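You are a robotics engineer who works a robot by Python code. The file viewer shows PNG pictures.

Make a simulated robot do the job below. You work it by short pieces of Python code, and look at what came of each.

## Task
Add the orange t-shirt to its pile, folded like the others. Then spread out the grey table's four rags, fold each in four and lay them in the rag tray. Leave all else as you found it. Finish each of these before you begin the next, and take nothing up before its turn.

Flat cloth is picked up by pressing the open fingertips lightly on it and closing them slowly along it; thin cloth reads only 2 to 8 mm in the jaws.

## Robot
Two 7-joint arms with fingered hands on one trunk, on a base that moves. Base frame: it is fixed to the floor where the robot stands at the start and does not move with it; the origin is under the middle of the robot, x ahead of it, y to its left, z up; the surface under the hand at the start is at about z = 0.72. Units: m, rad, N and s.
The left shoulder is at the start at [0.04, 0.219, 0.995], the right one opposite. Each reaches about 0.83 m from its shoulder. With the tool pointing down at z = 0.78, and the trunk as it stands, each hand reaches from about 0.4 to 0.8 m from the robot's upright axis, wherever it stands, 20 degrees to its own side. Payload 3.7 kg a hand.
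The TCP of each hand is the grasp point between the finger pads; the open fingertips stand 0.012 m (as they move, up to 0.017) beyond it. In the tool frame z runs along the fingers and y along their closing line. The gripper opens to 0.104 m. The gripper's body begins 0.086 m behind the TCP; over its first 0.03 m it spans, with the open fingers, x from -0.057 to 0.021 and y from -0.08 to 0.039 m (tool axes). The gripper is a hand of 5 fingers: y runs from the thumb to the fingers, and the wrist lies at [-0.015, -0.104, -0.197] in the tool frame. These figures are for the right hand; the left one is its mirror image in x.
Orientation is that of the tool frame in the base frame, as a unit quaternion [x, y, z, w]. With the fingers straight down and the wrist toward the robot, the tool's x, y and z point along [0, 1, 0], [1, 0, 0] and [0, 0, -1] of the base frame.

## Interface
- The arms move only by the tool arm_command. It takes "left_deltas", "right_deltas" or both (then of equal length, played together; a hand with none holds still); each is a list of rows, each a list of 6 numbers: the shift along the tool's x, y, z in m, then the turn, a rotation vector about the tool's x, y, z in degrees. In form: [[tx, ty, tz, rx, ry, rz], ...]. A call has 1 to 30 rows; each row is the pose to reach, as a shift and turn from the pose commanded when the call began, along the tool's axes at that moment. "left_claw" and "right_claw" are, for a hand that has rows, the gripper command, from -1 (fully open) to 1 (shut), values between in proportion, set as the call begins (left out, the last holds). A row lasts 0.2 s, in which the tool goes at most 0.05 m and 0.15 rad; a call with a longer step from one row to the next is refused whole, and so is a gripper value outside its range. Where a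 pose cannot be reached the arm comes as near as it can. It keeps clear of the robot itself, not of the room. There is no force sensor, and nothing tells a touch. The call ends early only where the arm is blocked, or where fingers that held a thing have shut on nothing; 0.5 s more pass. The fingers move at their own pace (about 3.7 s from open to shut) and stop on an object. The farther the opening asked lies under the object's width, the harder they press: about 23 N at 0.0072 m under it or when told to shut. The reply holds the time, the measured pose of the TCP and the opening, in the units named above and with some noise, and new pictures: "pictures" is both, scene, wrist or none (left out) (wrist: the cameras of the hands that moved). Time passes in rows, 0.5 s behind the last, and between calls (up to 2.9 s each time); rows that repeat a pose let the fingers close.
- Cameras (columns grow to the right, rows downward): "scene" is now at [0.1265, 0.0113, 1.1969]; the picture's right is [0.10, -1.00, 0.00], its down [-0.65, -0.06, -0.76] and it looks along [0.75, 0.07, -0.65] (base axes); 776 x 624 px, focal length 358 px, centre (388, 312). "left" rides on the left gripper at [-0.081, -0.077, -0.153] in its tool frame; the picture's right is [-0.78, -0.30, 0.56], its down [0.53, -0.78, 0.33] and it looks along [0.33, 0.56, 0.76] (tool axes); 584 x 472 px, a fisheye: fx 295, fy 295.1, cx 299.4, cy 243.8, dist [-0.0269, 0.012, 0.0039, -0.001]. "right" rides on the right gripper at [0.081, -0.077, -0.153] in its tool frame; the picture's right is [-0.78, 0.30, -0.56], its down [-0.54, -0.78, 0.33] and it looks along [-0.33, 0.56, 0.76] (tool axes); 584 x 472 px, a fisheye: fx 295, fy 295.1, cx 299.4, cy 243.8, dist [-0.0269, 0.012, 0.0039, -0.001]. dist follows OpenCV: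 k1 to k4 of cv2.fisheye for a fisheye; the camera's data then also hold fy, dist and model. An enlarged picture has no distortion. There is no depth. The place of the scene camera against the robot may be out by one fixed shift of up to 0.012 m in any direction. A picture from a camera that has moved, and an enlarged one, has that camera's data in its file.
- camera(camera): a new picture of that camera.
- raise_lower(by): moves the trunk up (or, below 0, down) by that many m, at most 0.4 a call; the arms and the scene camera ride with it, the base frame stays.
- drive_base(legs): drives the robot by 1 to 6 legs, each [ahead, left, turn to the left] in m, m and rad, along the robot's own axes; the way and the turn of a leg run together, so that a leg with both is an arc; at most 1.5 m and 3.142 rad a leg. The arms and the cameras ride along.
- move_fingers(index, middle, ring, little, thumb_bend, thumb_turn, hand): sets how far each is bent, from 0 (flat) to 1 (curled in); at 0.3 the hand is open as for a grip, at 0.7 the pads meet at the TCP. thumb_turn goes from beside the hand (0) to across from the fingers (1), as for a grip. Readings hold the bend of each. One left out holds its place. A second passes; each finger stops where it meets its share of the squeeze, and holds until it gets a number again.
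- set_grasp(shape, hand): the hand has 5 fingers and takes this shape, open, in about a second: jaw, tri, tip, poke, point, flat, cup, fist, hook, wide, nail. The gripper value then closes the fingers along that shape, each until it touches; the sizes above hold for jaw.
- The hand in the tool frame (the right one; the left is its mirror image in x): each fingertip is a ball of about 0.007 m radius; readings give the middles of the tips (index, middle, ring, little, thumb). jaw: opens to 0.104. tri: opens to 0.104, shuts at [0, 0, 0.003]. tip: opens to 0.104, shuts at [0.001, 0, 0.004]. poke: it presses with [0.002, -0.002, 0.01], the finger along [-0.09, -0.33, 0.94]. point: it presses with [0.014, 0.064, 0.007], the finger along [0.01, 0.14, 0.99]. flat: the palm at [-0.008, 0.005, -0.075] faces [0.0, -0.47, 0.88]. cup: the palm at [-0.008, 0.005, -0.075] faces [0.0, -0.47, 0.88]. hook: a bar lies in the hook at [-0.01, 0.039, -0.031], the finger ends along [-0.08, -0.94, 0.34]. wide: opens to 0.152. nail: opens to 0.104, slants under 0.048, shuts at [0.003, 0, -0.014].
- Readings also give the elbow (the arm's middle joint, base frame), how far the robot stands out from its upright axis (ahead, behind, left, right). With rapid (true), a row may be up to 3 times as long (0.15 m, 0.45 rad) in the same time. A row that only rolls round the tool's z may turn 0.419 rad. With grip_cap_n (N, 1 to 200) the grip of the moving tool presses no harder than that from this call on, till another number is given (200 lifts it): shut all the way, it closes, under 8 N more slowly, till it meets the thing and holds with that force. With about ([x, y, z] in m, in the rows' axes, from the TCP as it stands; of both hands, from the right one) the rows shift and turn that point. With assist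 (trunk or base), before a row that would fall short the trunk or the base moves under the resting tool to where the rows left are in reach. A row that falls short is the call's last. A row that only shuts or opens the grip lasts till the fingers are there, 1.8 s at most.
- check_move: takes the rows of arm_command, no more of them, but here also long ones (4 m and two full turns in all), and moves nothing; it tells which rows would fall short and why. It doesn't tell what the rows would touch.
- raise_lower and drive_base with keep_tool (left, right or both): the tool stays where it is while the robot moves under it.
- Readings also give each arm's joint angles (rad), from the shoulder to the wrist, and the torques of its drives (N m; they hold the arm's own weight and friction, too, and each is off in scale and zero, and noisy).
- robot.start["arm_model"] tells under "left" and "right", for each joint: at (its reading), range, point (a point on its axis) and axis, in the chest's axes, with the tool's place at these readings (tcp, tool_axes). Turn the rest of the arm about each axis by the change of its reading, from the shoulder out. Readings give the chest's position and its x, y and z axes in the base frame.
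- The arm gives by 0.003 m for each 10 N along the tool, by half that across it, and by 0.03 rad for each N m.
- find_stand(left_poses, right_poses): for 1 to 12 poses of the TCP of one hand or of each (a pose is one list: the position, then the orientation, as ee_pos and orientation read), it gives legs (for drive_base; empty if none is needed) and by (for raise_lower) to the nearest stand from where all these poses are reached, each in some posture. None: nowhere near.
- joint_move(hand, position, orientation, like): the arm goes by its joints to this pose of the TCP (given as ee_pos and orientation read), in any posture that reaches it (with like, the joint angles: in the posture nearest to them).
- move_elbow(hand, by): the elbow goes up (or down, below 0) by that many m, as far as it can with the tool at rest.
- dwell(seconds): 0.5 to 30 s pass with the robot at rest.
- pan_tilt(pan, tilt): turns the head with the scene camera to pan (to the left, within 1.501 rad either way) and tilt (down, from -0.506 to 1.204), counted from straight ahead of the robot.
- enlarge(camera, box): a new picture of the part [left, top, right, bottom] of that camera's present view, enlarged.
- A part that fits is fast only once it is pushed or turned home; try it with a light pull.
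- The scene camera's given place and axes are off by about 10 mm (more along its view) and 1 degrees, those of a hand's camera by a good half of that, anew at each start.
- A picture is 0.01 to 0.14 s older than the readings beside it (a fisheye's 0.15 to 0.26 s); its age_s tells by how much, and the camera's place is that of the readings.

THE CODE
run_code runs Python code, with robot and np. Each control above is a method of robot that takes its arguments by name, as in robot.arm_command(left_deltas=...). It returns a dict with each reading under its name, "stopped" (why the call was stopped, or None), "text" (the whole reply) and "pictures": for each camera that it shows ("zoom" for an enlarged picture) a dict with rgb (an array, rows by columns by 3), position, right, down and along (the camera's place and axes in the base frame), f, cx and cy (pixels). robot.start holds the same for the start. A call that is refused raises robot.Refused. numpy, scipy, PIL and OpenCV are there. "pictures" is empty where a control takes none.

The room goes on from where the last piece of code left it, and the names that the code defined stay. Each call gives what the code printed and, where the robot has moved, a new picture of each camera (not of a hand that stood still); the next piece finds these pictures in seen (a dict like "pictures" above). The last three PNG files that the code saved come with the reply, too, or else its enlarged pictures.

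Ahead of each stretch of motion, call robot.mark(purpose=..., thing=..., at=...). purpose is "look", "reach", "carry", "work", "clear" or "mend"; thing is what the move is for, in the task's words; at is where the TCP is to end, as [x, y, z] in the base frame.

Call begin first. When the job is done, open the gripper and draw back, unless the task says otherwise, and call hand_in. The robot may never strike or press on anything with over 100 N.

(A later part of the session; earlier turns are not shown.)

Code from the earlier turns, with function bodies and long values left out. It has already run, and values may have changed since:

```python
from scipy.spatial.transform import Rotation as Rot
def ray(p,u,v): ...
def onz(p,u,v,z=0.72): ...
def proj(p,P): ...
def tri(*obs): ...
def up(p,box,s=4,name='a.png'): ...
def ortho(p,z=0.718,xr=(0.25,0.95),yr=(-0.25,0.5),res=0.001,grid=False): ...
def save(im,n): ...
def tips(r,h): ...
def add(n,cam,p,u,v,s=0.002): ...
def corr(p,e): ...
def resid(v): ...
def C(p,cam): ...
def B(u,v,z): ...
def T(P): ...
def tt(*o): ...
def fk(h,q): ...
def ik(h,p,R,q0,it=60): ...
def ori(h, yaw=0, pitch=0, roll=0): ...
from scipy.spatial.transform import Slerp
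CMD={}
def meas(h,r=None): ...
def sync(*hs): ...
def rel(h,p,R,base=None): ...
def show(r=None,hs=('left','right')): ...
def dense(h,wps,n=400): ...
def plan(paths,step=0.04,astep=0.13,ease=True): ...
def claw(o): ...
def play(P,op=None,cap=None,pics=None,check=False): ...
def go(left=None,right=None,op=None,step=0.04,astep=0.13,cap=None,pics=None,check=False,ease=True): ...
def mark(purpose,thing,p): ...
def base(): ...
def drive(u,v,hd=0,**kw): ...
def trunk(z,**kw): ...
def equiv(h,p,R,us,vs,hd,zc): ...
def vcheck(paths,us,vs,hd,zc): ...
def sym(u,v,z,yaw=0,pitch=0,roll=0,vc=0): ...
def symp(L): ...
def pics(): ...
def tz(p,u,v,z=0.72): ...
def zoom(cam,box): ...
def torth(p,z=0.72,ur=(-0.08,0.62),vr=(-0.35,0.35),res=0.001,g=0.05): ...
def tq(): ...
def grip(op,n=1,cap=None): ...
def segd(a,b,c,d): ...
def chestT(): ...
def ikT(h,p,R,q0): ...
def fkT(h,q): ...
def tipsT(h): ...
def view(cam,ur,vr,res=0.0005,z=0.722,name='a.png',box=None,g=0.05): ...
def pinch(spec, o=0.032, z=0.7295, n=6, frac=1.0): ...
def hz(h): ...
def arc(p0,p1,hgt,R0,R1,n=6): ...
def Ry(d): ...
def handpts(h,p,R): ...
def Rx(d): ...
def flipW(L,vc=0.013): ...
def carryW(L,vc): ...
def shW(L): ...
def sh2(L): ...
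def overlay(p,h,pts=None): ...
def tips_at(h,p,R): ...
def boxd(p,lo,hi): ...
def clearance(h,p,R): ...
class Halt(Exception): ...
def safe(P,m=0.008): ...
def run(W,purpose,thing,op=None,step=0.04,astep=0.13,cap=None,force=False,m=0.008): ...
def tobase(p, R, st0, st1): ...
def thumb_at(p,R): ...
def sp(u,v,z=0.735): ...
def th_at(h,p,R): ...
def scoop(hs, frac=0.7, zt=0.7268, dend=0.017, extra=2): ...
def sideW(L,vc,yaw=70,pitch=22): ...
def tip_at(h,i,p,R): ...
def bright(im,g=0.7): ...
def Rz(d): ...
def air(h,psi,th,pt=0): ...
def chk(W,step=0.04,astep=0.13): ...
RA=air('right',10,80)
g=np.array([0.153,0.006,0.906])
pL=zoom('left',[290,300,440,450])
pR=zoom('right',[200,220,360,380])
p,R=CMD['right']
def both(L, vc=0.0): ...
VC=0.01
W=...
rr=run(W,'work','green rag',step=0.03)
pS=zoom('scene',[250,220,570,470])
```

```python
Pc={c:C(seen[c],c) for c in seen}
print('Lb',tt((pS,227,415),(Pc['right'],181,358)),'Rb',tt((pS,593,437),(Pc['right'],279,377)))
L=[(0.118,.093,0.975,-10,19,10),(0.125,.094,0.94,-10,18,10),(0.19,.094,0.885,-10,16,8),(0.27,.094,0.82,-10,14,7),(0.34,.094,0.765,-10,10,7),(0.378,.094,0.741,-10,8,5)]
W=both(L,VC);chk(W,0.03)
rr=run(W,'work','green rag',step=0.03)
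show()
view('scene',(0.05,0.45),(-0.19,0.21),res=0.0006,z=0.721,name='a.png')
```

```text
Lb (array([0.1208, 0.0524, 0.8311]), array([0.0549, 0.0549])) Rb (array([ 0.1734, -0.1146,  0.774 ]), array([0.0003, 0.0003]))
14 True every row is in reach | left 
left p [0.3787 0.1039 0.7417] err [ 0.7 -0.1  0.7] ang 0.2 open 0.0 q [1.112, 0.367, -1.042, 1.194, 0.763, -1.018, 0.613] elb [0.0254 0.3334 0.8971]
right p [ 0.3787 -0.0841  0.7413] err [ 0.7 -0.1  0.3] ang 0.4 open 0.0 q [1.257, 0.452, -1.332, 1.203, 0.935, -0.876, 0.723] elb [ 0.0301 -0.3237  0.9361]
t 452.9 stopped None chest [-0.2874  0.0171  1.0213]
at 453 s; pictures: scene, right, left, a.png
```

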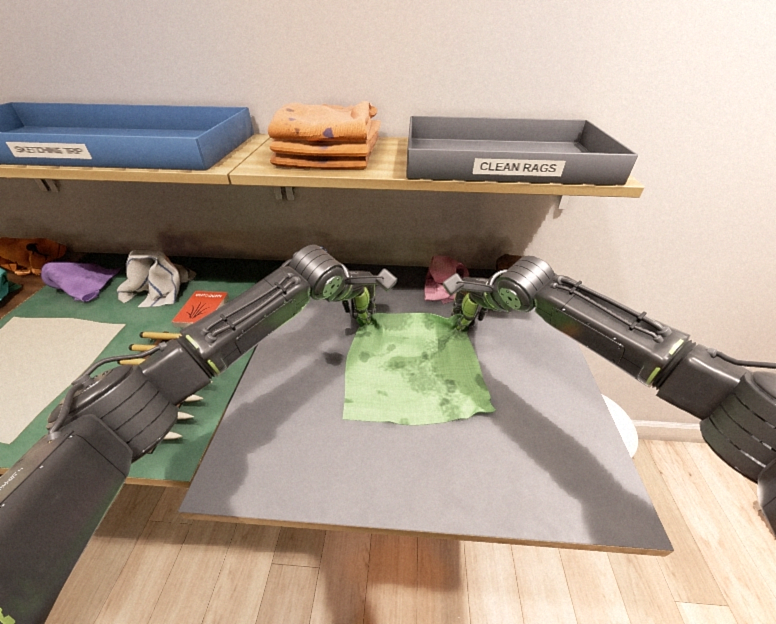

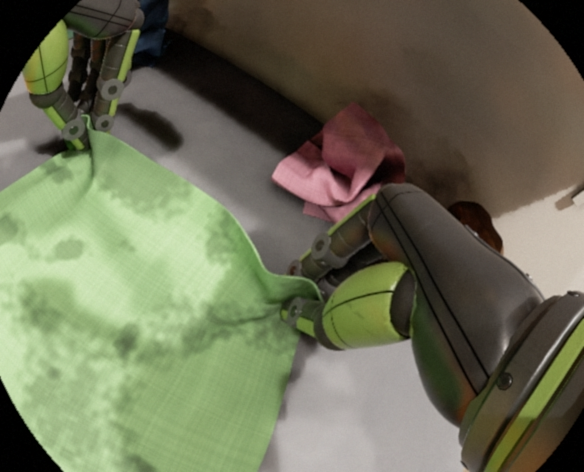

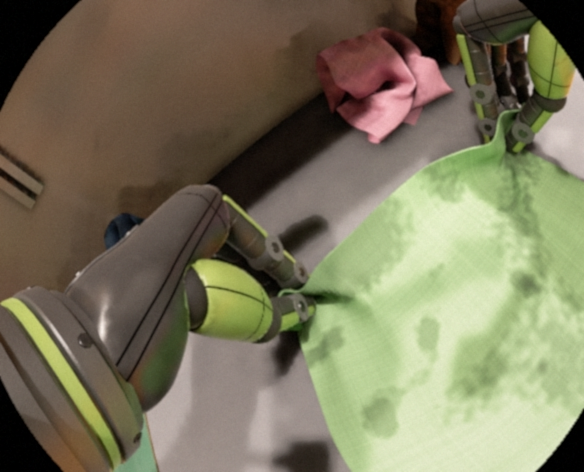

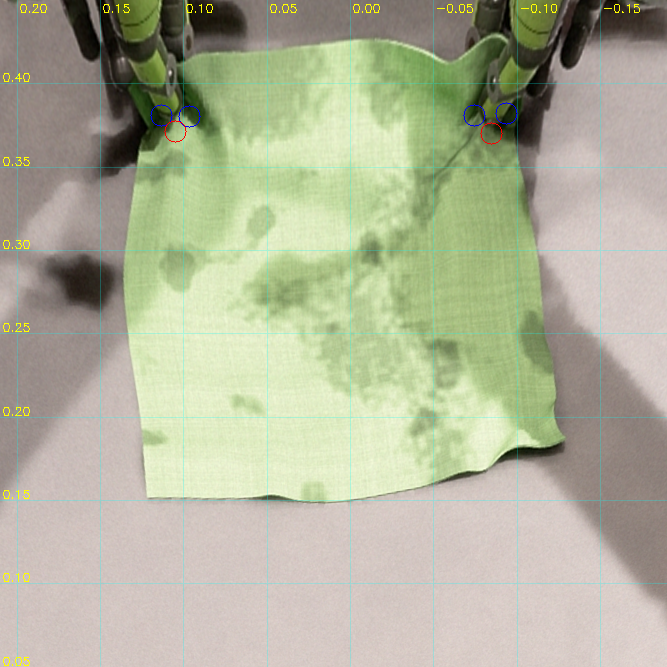

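```python
P={}
for h in('left','right'):
    p,R=CMD[h];R2=ori(h,14,6);sl=Slerp([0,1],Rot.from_matrix([R,R2]))
    P[h]=[(p+np.array([0.004*(i+1),0,0.0015*(i+1)]),sl((i+1)/7).as_matrix()) for i in range(7)]
print(safe(P,0.004))
mark('clear','green rag',P['right'][-1][0])
rr=play(P,{'left':0.034,'right':0.034})
view('scene',(0.05,0.47),(-0.19,0.21),res=0.0006,z=0.721,name='a.png')
view('left',(0.32,0.48),(0.02,0.18),res=0.0003,z=0.721,name='b.png')
view('right',(0.32,0.48),(-0.16,0.0),res=0.0003,z=0.721,name='c.png')
```

```text
True
at 455 s; pictures: scene, right, left, a.png, b.png, c.png
```

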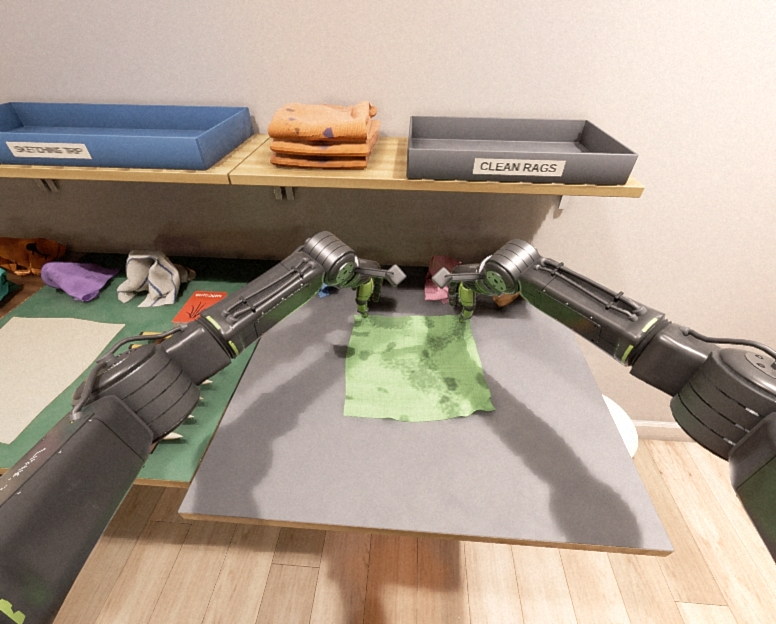

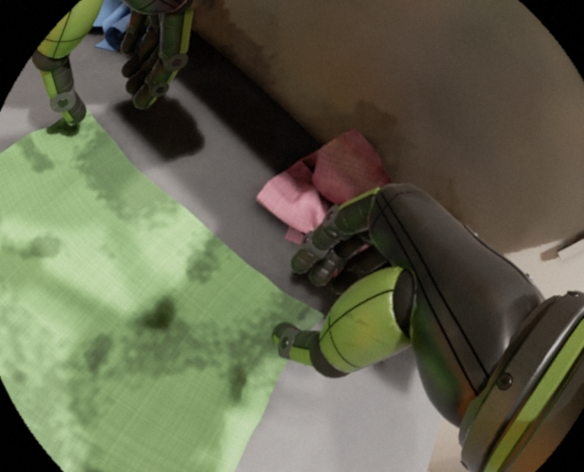

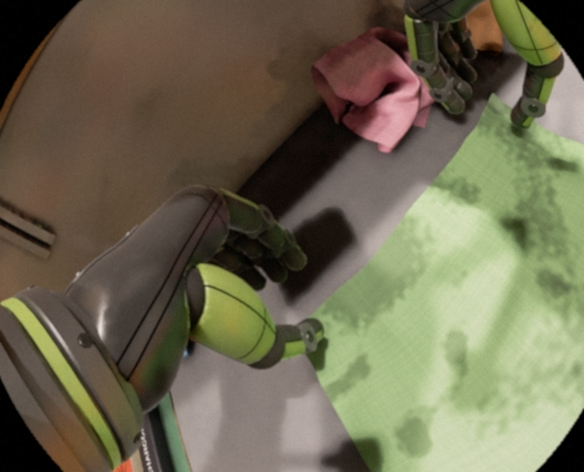

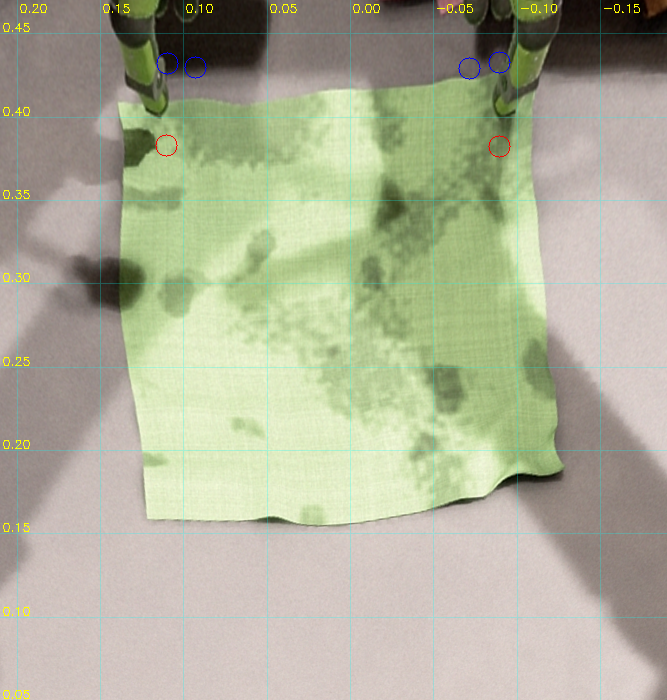

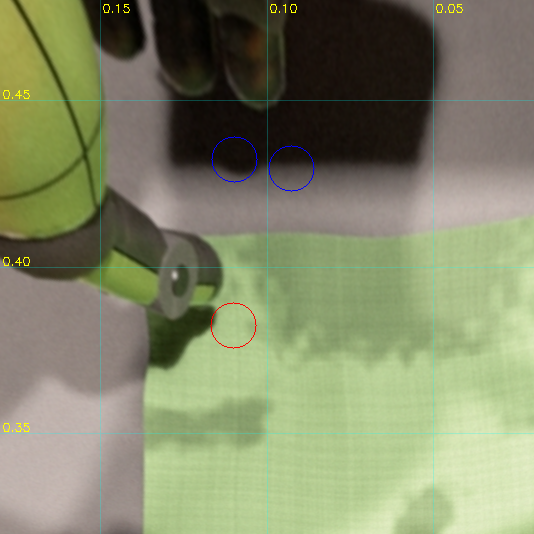

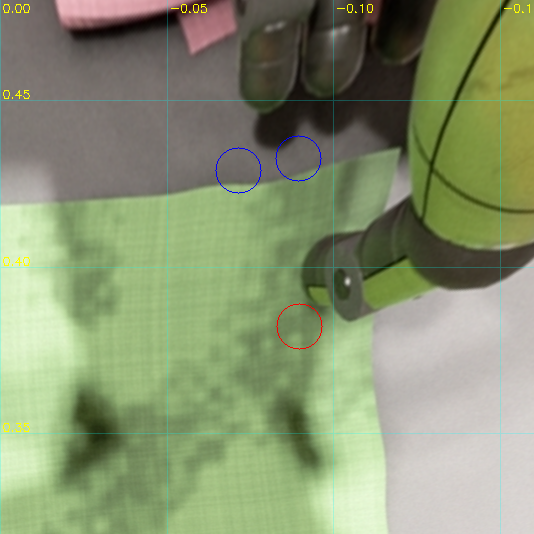

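```python
def pinch2(spec,o=0.034,n=6,frac=0.8):
    # spec: hand -> (u,v,z,R,side); goes down from the hover, then closes with one side staying
    W={h:[((u,v,z+0.008),R),((u,v,z),R)] for h,(u,v,z,R,s) in spec.items()}
    P=plan(W,0.014,0.1,ease=False)
    if not safe(P,0.004): raise Halt('clearance')
    rr=play(P)
    print({h:np.round((meas(h)[0]-CMD[h][0])*1000,1) for h in spec})
    P={}
    for h,(u,v,z,R,s) in spec.items():
        d=R[:,1].copy();d[2]=0;d/=np.linalg.norm(d);p=CMD[h][0]
        P[h]=[(p+d*s*frac*o/2*min(1,(i+1)/n),R) for i in range(n+1)]
    rr=play(P,{h:0 for h in spec},cap=15)
    for h in spec:
        f=np.array(rr[h+'_fingertips']);print(h,np.round(CMD[h][0],4),'y idx/mid/thumb',f[[0,1,4],1])
    return rr
RL=ori('left',4,1);RR=ori('right',10,1)
def foldW(pl,pr,ql,qr,yl,yr,pend=40,hgt=0.06):
    W={}
    for h,p,q,yw in(('left',pl,ql,yl),('right',pr,qr,yr)):
        p=np.array(p,float);q=np.array(q,float);W[h]=[]
        for t in np.linspace(0,1,7)[1:]:
            s=(1-np.cos(np.pi*t))/2;x=p+(q-p)*(0.75*s+0.25*t);x[2]+=hgt*np.sin(np.pi*t)
            W[h].append((x,ori(h,yw+6*t,2+(pend-2)*t)))
    return W
chk(foldW((0.374,0.119,0.73),(0.395,-0.10,0.73),(0.196,0.106,0.745),(0.219,-0.112,0.745),4,10))
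mark('reach','green rag',(0.395,-0.10,0.732))
rr=pinch2({'left':(0.388,0.119,0.7302,RL,-1),'right':(0.409,-0.098,0.732,RR,-1)})
save(bright(zoom('left',[200,200,400,400])['rgb'],0.9),'b.png')
save(bright(zoom('right',[200,200,400,400])['rgb'],0.9),'c.png')
```

```text
7 True every row is in reach | left 
{'left': array([0.3, 0.8, 0. ]), 'right': array([0.6, 0.7, 0.7])}
left [0.3744 0.1199 0.7302] y idx/mid/thumb [ 0.0002  0.0024 -0.0079]
right [ 0.3956 -0.1004  0.732 ] y idx/mid/thumb [ 0.0043  0.0004 -0.0099]
at 458 s; pictures: scene, right, left, b.png, c.png
```

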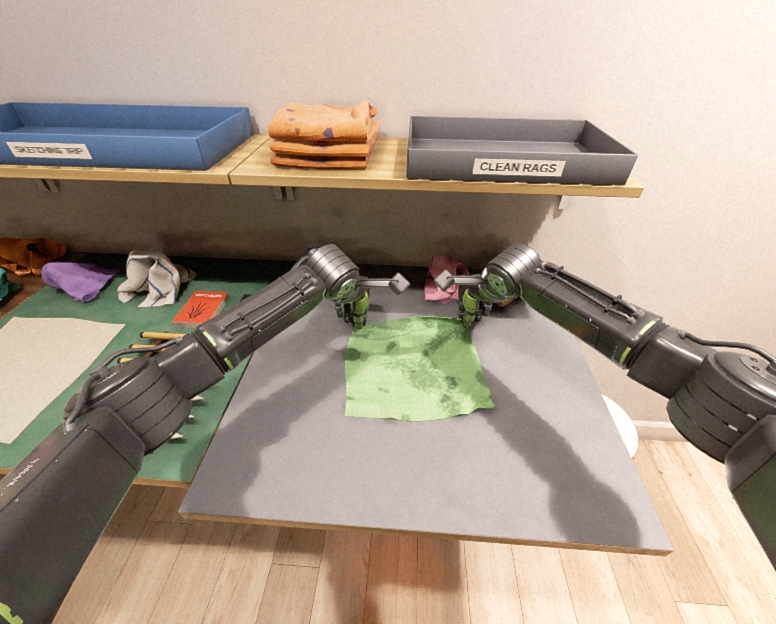

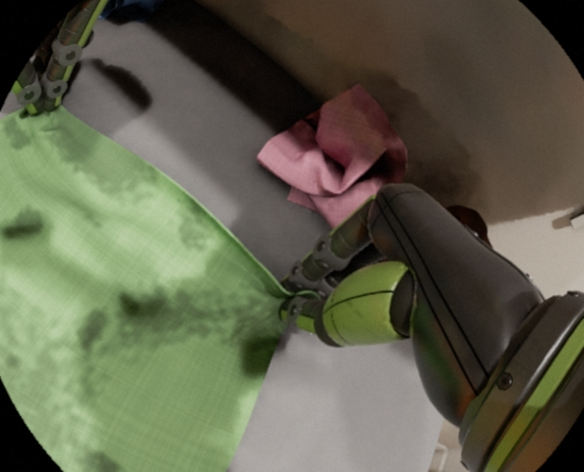

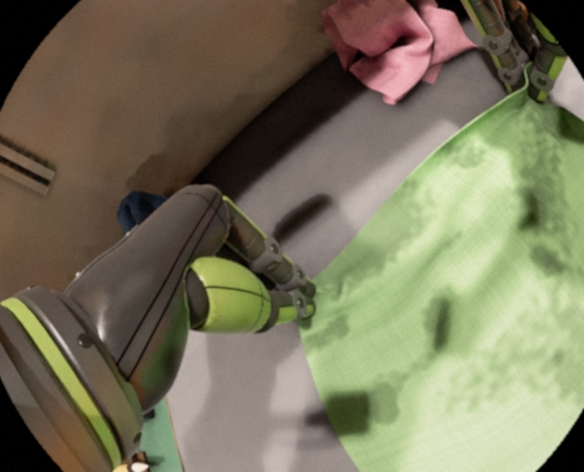

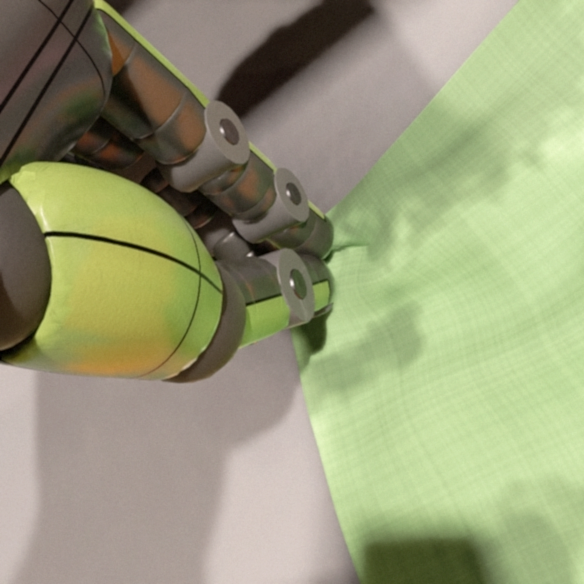

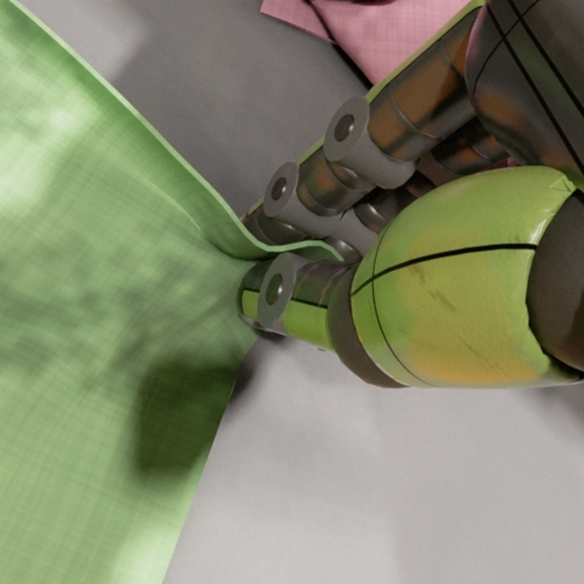

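```python
pl,Rl=CMD['left'];pr,Rr=CMD['right']
rr=run({'left':[(pl+[-0.003,0,0.022],ori('left',4,6))],'right':[(pr+[-0.003,0,0.02],ori('right',10,6))]},'work','green rag',step=0.012)
print(np.array(rr['left_fingertips'])[[0,1,4],1],np.array(rr['right_fingertips'])[[0,1,4],1])
save(bright(zoom('left',[200,200,400,400])['rgb'],0.9),'b.png')
save(bright(zoom('right',[0,40,130,170])['rgb'],0.9),'c.png')
```

```text
[-0.001   0.0017 -0.007 ] [ 0.0033  0.0001 -0.0075]
at 459 s; pictures: scene, right, left, b.png, c.png
```

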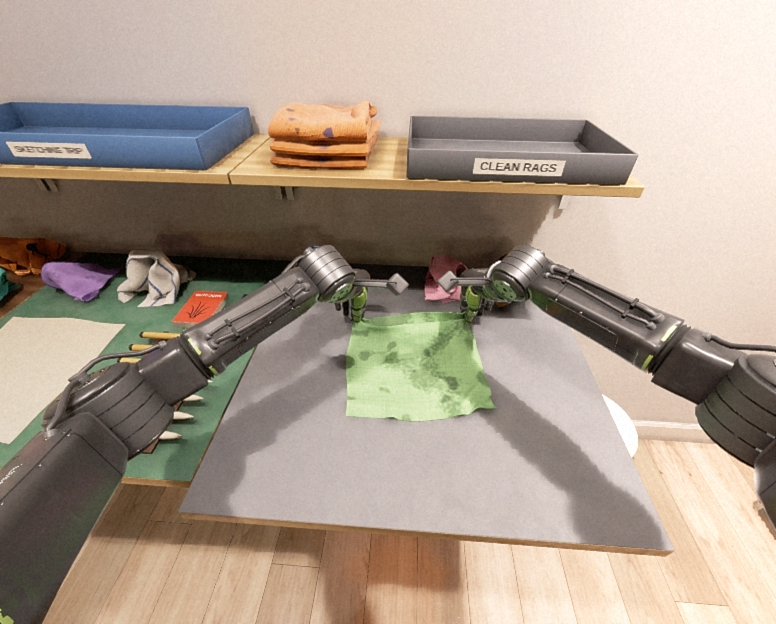

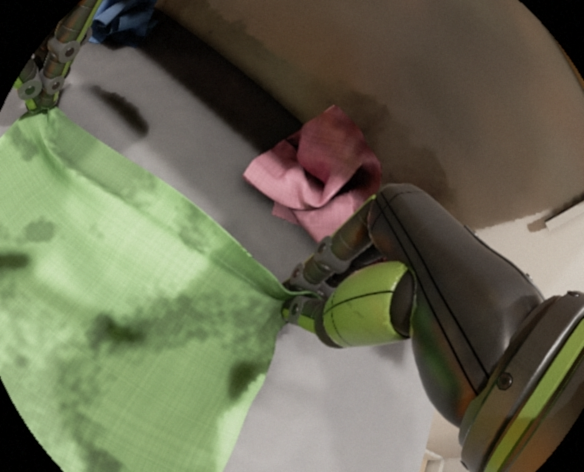

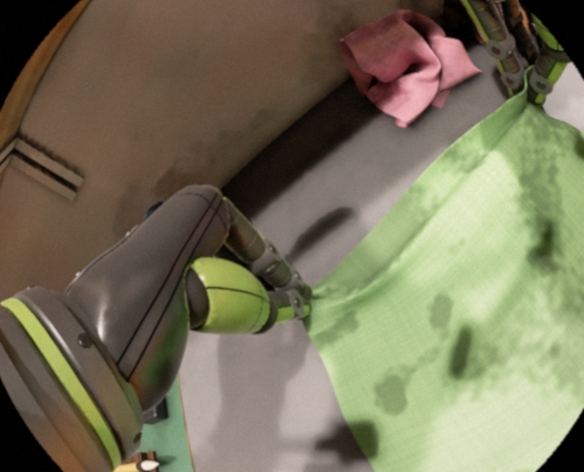

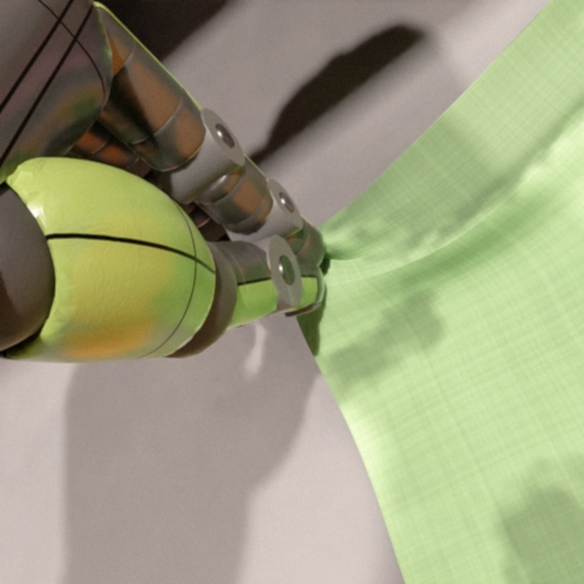

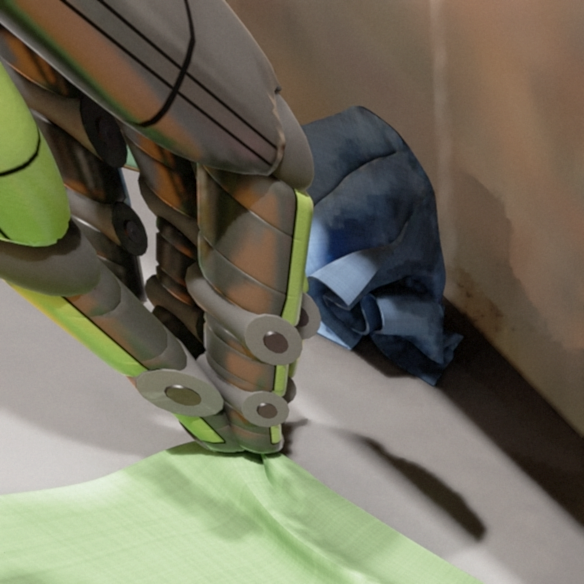

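```python
W=foldW((0.374,0.12,0.73),(0.396,-0.10,0.73),(0.192,0.104,0.745),(0.217,-0.11,0.745),4,10,hgt=0.062)
rr=run(W,'work','green rag',step=0.025)
print(np.array(rr['left_fingertips'])[[0,1,4],1],np.array(rr['right_fingertips'])[[0,1,4],1]);show()
view('scene',(0.05,0.40),(-0.19,0.21),res=0.0006,z=0.723,name='a.png')
save(bright(zoom('left',[230,200,500,470])['rgb'],0.9),'b.png')
save(bright(zoom('right',[100,200,370,470])['rgb'],0.9),'c.png')
```

```text
[-0.001   0.0014 -0.007 ] [ 0.0037 -0.0003 -0.0075]
left p [0.1914 0.1046 0.7445] err [-0.6  0.6 -0.5] ang 0.3 open 0.0 q [0.609, 0.735, -1.241, 2.187, -0.476, -1.155, 1.377] elb [-0.1017  0.4348  0.8211]
right p [ 0.2166 -0.1096  0.7449] err [-0.4  0.4 -0.1] ang 0.4 open 0.0 q [0.744, 0.916, -1.312, 2.124, -0.419, -0.888, 1.518] elb [-0.1066 -0.4422  0.87  ]
t 461.6 stopped None chest [-0.2893  0.0174  1.02  ]
at 462 s; pictures: scene, right, left, a.png, b.png, c.png
```

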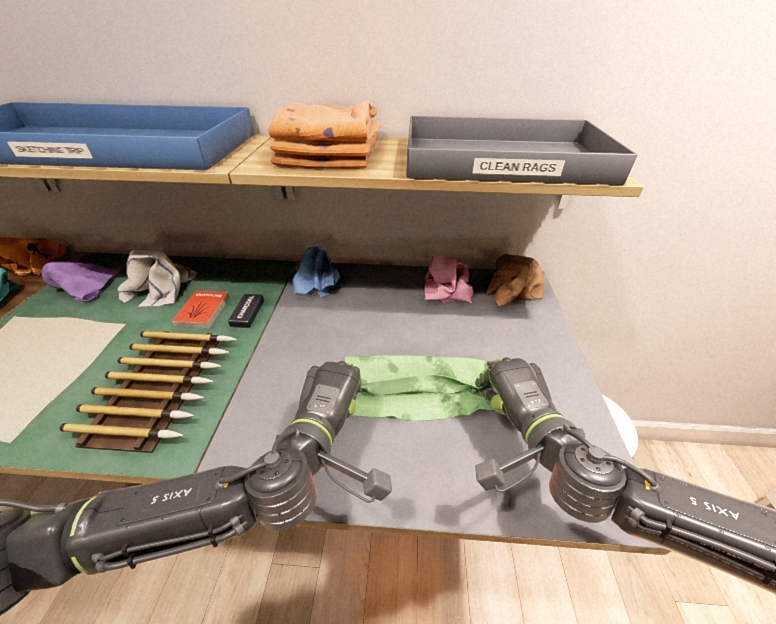

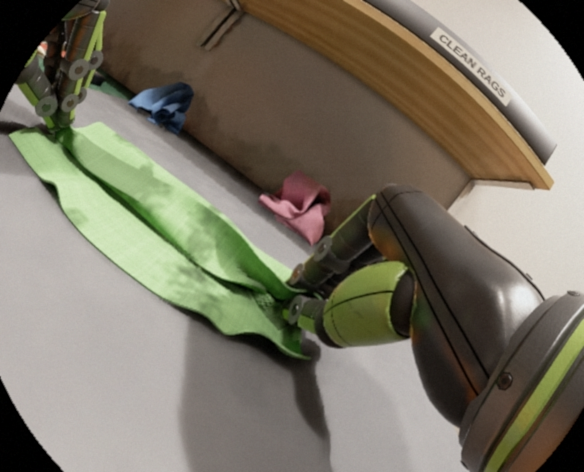

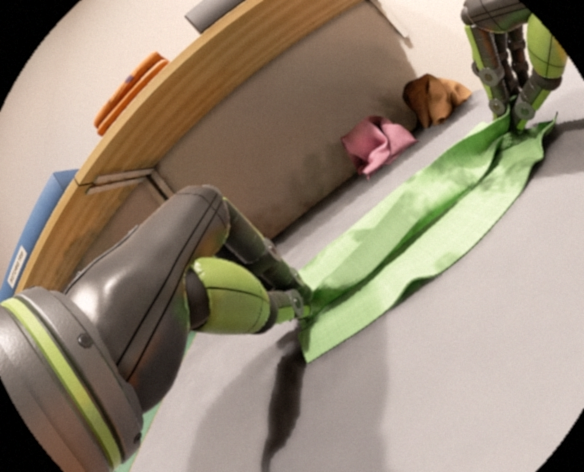

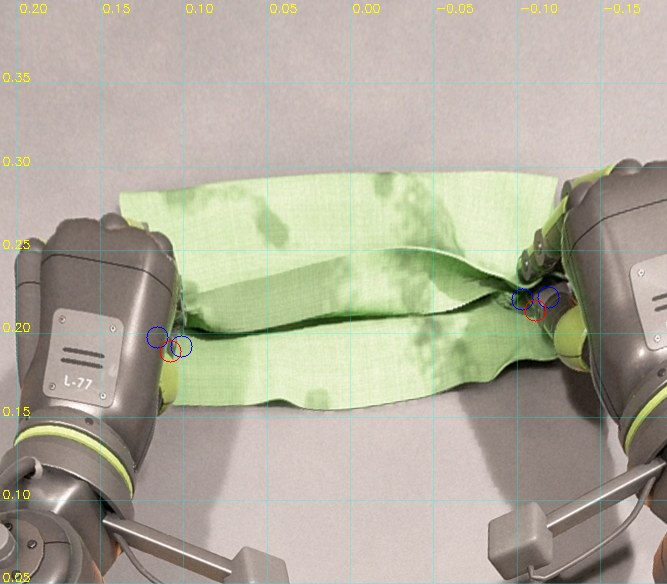

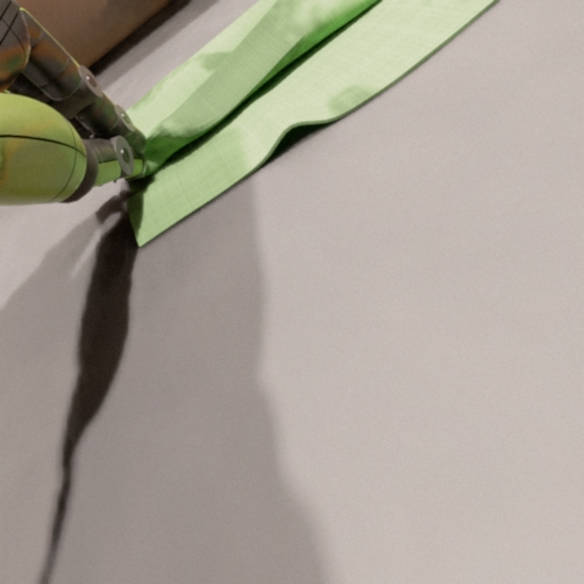

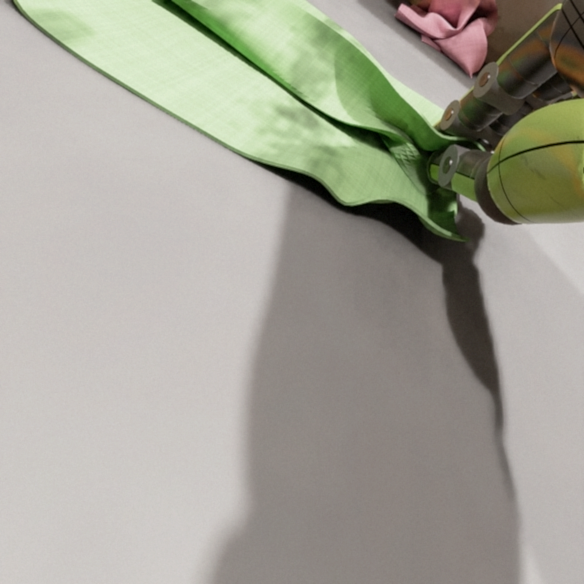

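```python
P={}
for h in('left','right'):
    p,R=CMD[h];R2=ori(h,20,12);sl=Slerp([0,1],Rot.from_matrix([R,R2]))
    P[h]=[(p+np.array([0.002*(i+1),0,0.002*(i+1)]),sl(f).as_matrix()) for i,f in enumerate((0.03,0.12,0.3,0.52,0.75,0.92,1))]
mark('clear','green rag',P['right'][-1][0])
rr=play(P,{'left':0.034,'right':0.034})
print(tipsT('left'),tipsT('right'))
view('scene',(0.05,0.40),(-0.19,0.21),res=0.0006,z=0.723,name='a.png')
save(bright(zoom('left',[230,150,530,450])['rgb'],0.9),'b.png')
save(bright(zoom('right',[60,150,360,450])['rgb'],0.9),'c.png')
```

```text
[[0.2267 0.0901 0.7607]
 [0.2325 0.1061 0.7599]
 [0.2387 0.1211 0.7639]
 [0.2422 0.1363 0.7763]
 [0.184  0.1127 0.7509]] [[ 0.2517 -0.0967  0.7592]
 [ 0.2568 -0.1128  0.7599]
 [ 0.263  -0.1268  0.7634]
 [ 0.2677 -0.143   0.7756]
 [ 0.2096 -0.1193  0.7505]]
at 463 s; pictures: scene, right, left, a.png, b.png, c.png
```

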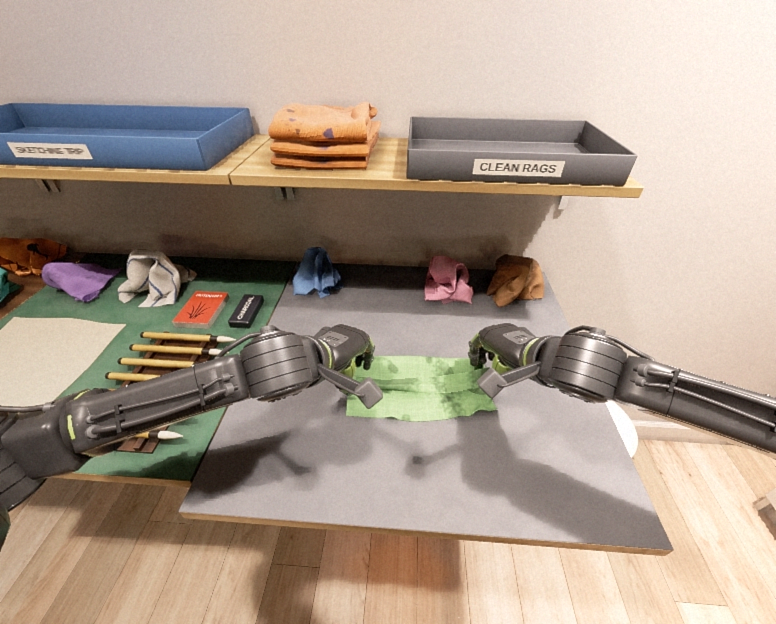

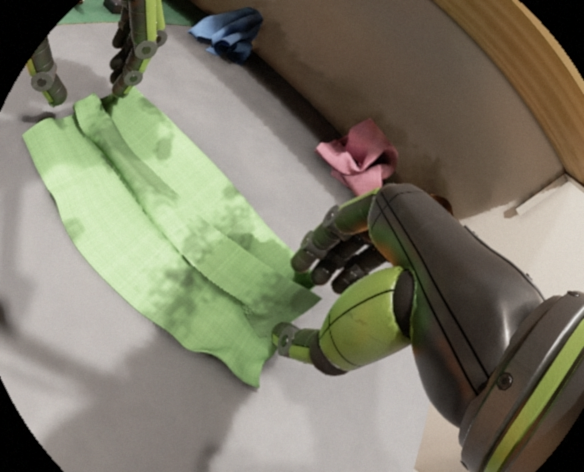

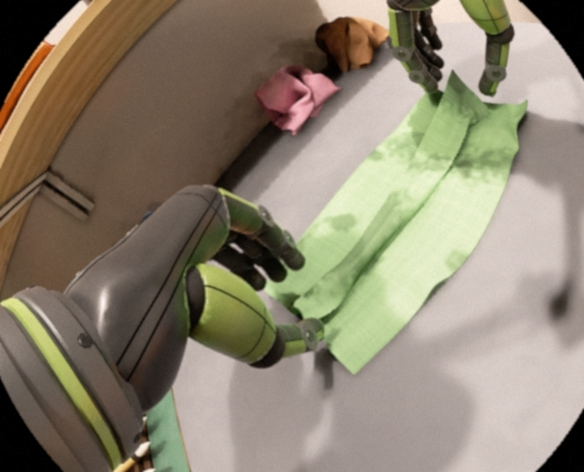

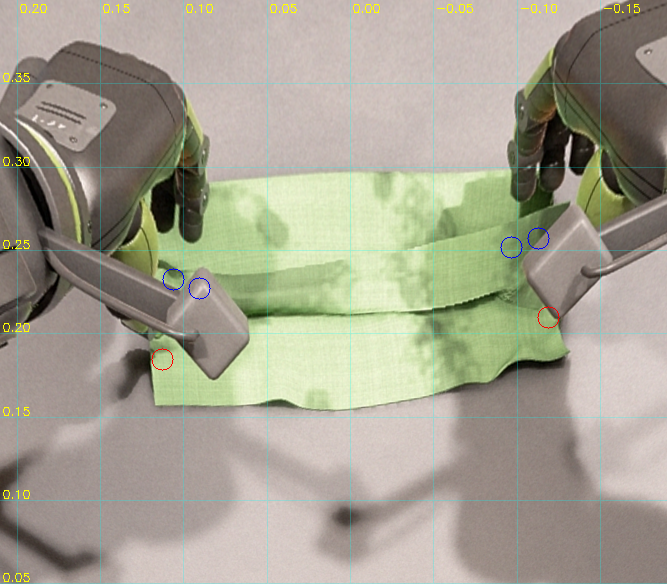

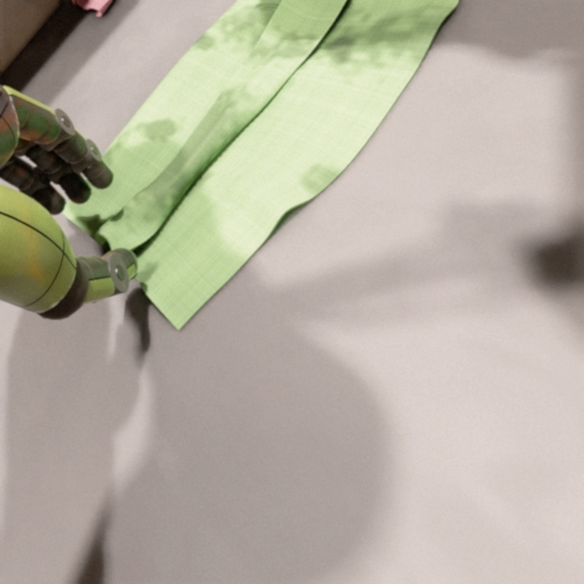

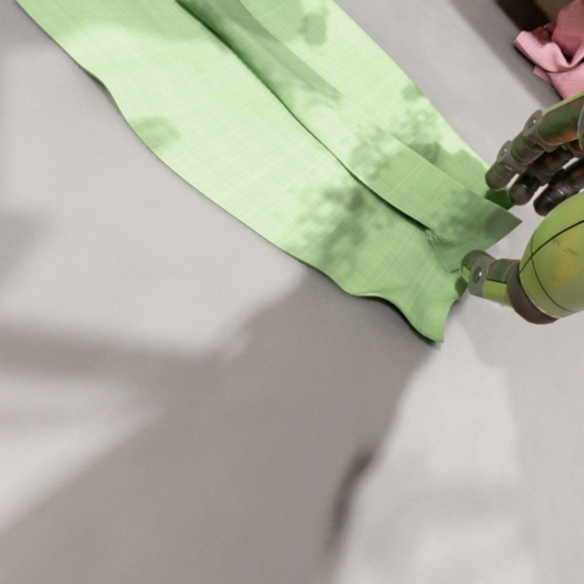

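```python
Pc={c:C(seen[c],c) for c in seen}
print('R corner',tt((Pc['left'],455,70),(Pc['right'],320,298)))
print('NR',tt((Pc['left'],527,101),(Pc['right'],258,387)),'NL',tt((Pc['left'],353,374),(Pc['right'],23,133)))
print('L flap corner',tt((Pc['left'],294,303),(Pc['right'],92,95)))
print('L turn',tt((Pc['left'],303,319),(Pc['right'],76,104)))
print('fold L',tt((Pc['left'],266,290),(Pc['right'],128,86)))
save(bright(zoom('right',[10,60,200,250])['rgb'],1.0),'c.png')
```

```text
R corner (array([ 0.2419, -0.119 ,  0.7605]), array([0.0014, 0.0014]))
NR (array([ 0.1803, -0.1287,  0.733 ]), array([0.0008, 0.0008])) NL (array([0.1615, 0.1199, 0.7162]), array([0.0012, 0.0012]))
L flap corner (array([0.2239, 0.1171, 0.7382]), array([0.0005, 0.0005]))
L turn (array([0.212 , 0.1205, 0.7306]), array([0.0015, 0.0015]))
fold L (array([0.2766, 0.1382, 0.7229]), array([0.0004, 0.0004]))
at 463 s; pictures: c.png
```

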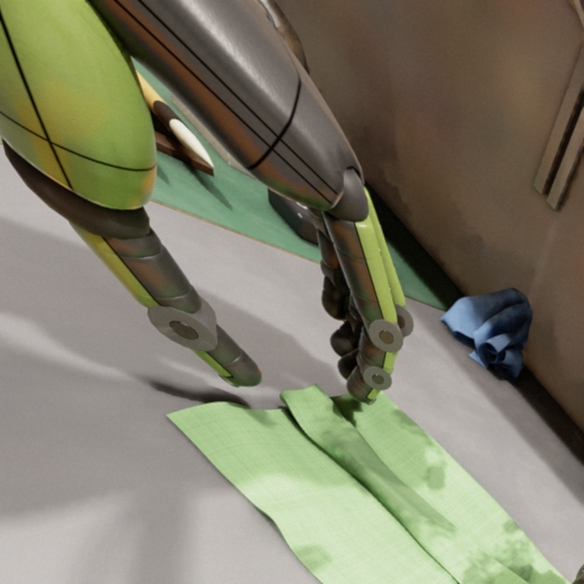

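```python
RL=ori('left',14,-9);RR=ori('right',16,-9);RLm=ori('left',17,2);RRm=ori('right',18,2)
Wl=[(tip_at('left',0,(0.244,0.082,0.752),RLm),RLm)]+[(tip_at('left',0,p,RL),RL) for p in [(0.248,0.078,0.7365),(0.225,0.078,0.7365),(0.198,0.077,0.738),(0.176,0.076,0.738)]]
Wr=[(tip_at('right',0,(0.264,-0.082,0.753),RRm),RRm)]+[(tip_at('right',0,p,RR),RR) for p in [(0.264,-0.075,0.740),(0.24,-0.075,0.7395),(0.213,-0.076,0.741),(0.192,-0.077,0.742)]]
rr=run({'left':Wl,'right':Wr},'work','green rag',step=0.016)
view('scene',(0.05,0.40),(-0.19,0.21),res=0.0006,z=0.723,name='a.png')
save(bright(zoom('left',[250,100,550,400])['rgb'],0.9),'b.png')
save(bright(zoom('right',[40,100,340,400])['rgb'],0.9),'c.png')
```

```text
at 466 s; pictures: scene, right, left, a.png, b.png, c.png
```

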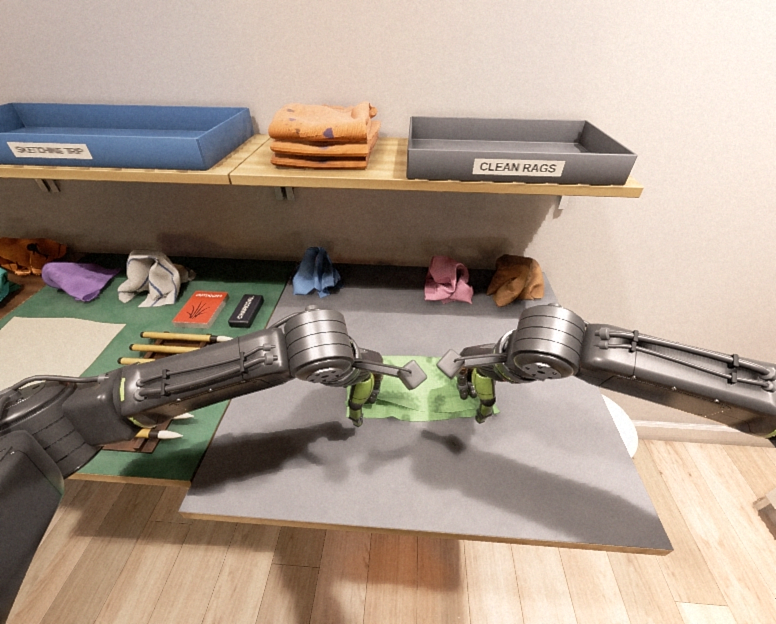

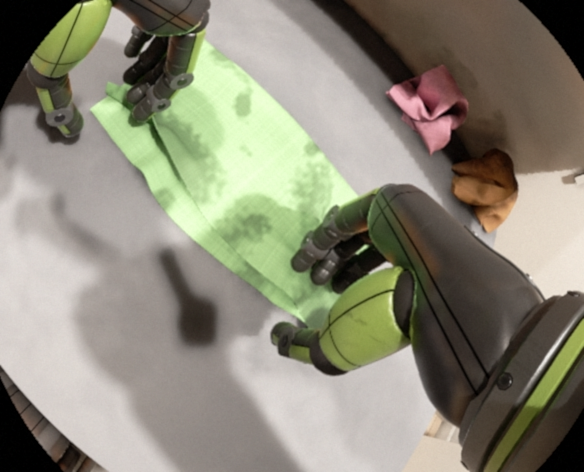

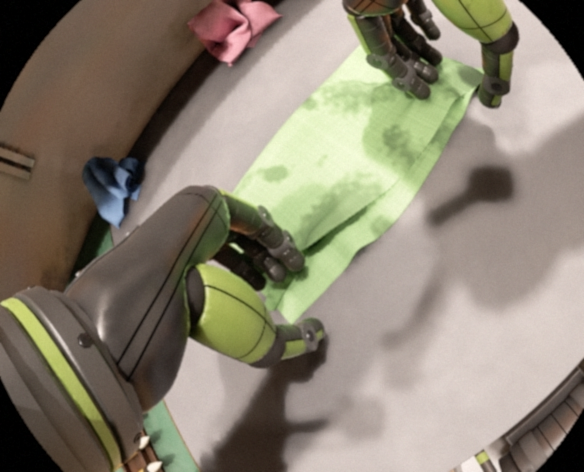

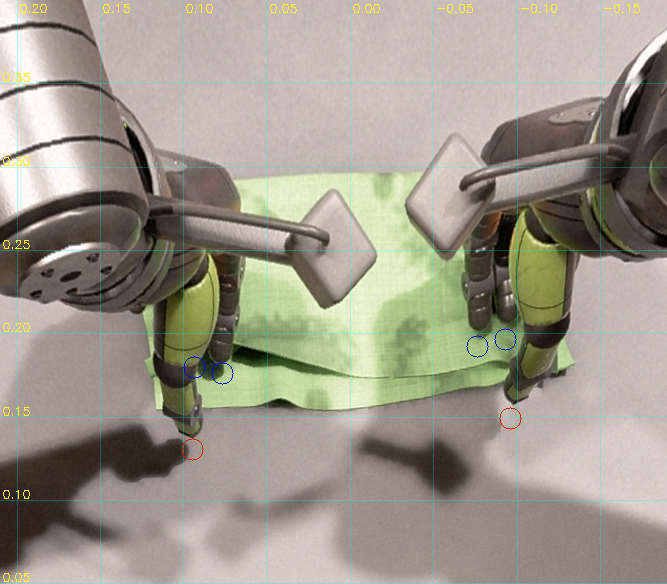

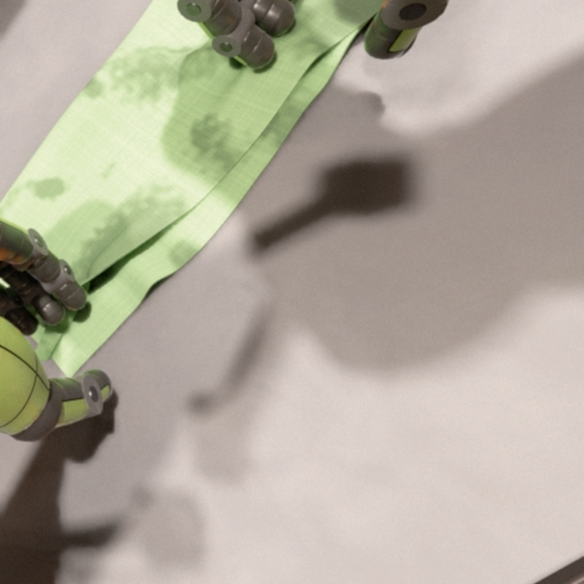

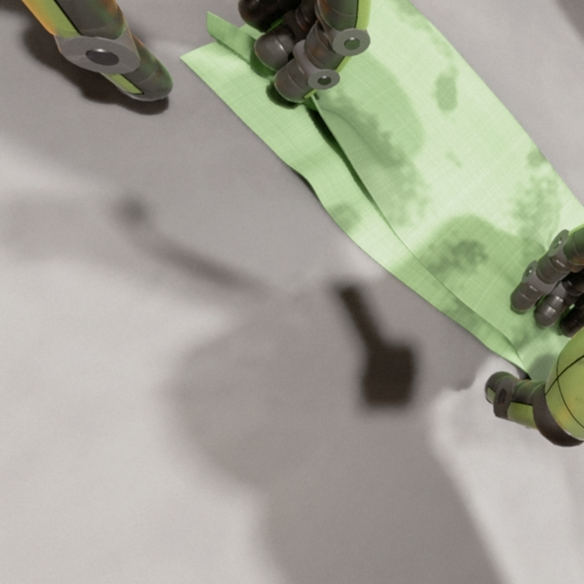

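```python
pl,Rl=CMD['left'];pr,Rr=CMD['right']
for yw in (85,75,65):
    R1=ori('left',yw,0)
    W={'left':[(pl+[0.0,0,0.025],Rl),((0.2,0.02,0.785),ori('left',45,-3)),((0.232,-0.105,0.76),R1),((0.232,-0.105,0.732),R1)],
       'right':[(pr+[0.0,0,0.025],Rr),((0.19,-0.17,0.79),ori('right',35,5)),((0.21,-0.26,0.80),ori('right',65,18)),((0.21,-0.26,0.80),ori('right',65,18))]}
    W['right'][-1]=((0.21,-0.262,0.80),ori('right',65,18))
    chk(W)
    W2={'left':W['left']+arc((0.232,-0.095,0.732),(0.225,0.095,0.748),0.07,R1,ori('left',yw+5,48))}
    chk(W2,0.049,0.145)
```

```text
11 True every row is in reach | left 
19 True every row is in reach | left 
10 True every row is in reach | left 
17 True every row is in reach | left 
10 True every row is in reach | left 
20 True every row is in reach | left
at 466 s; pictures: scene
```

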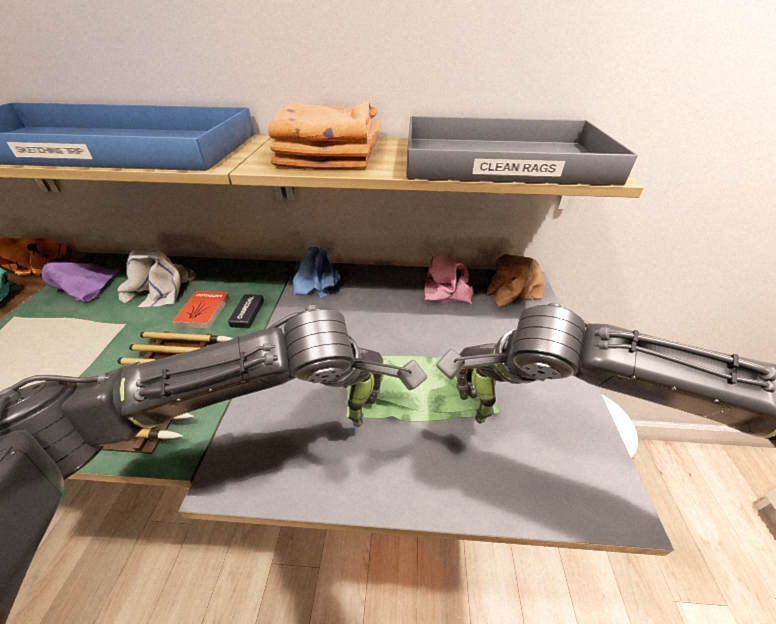

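```python
R1=ori('left',85,0)
W={'left':[(pl+[0.0,0,0.025],Rl),((0.2,0.02,0.785),ori('left',45,-3)),((0.228,-0.108,0.758),R1)],
   'right':[(pr+[0.0,0,0.025],Rr),((0.19,-0.17,0.79),ori('right',35,5)),((0.21,-0.26,0.80),ori('right',65,18))]}
rr=run(W,'reach','green rag',step=0.04)
view('scene',(0.05,0.40),(-0.19,0.21),res=0.0006,z=0.723,name='a.png')
view('left',(0.14,0.32),(-0.19,-0.01),res=0.0003,z=0.723,name='b.png')
pR=zoom('right',[150,110,330,290]);save(pR['rgb'],'c.png')
```

```text
at 468 s; pictures: scene, right, left, a.png, b.png, c.png
```

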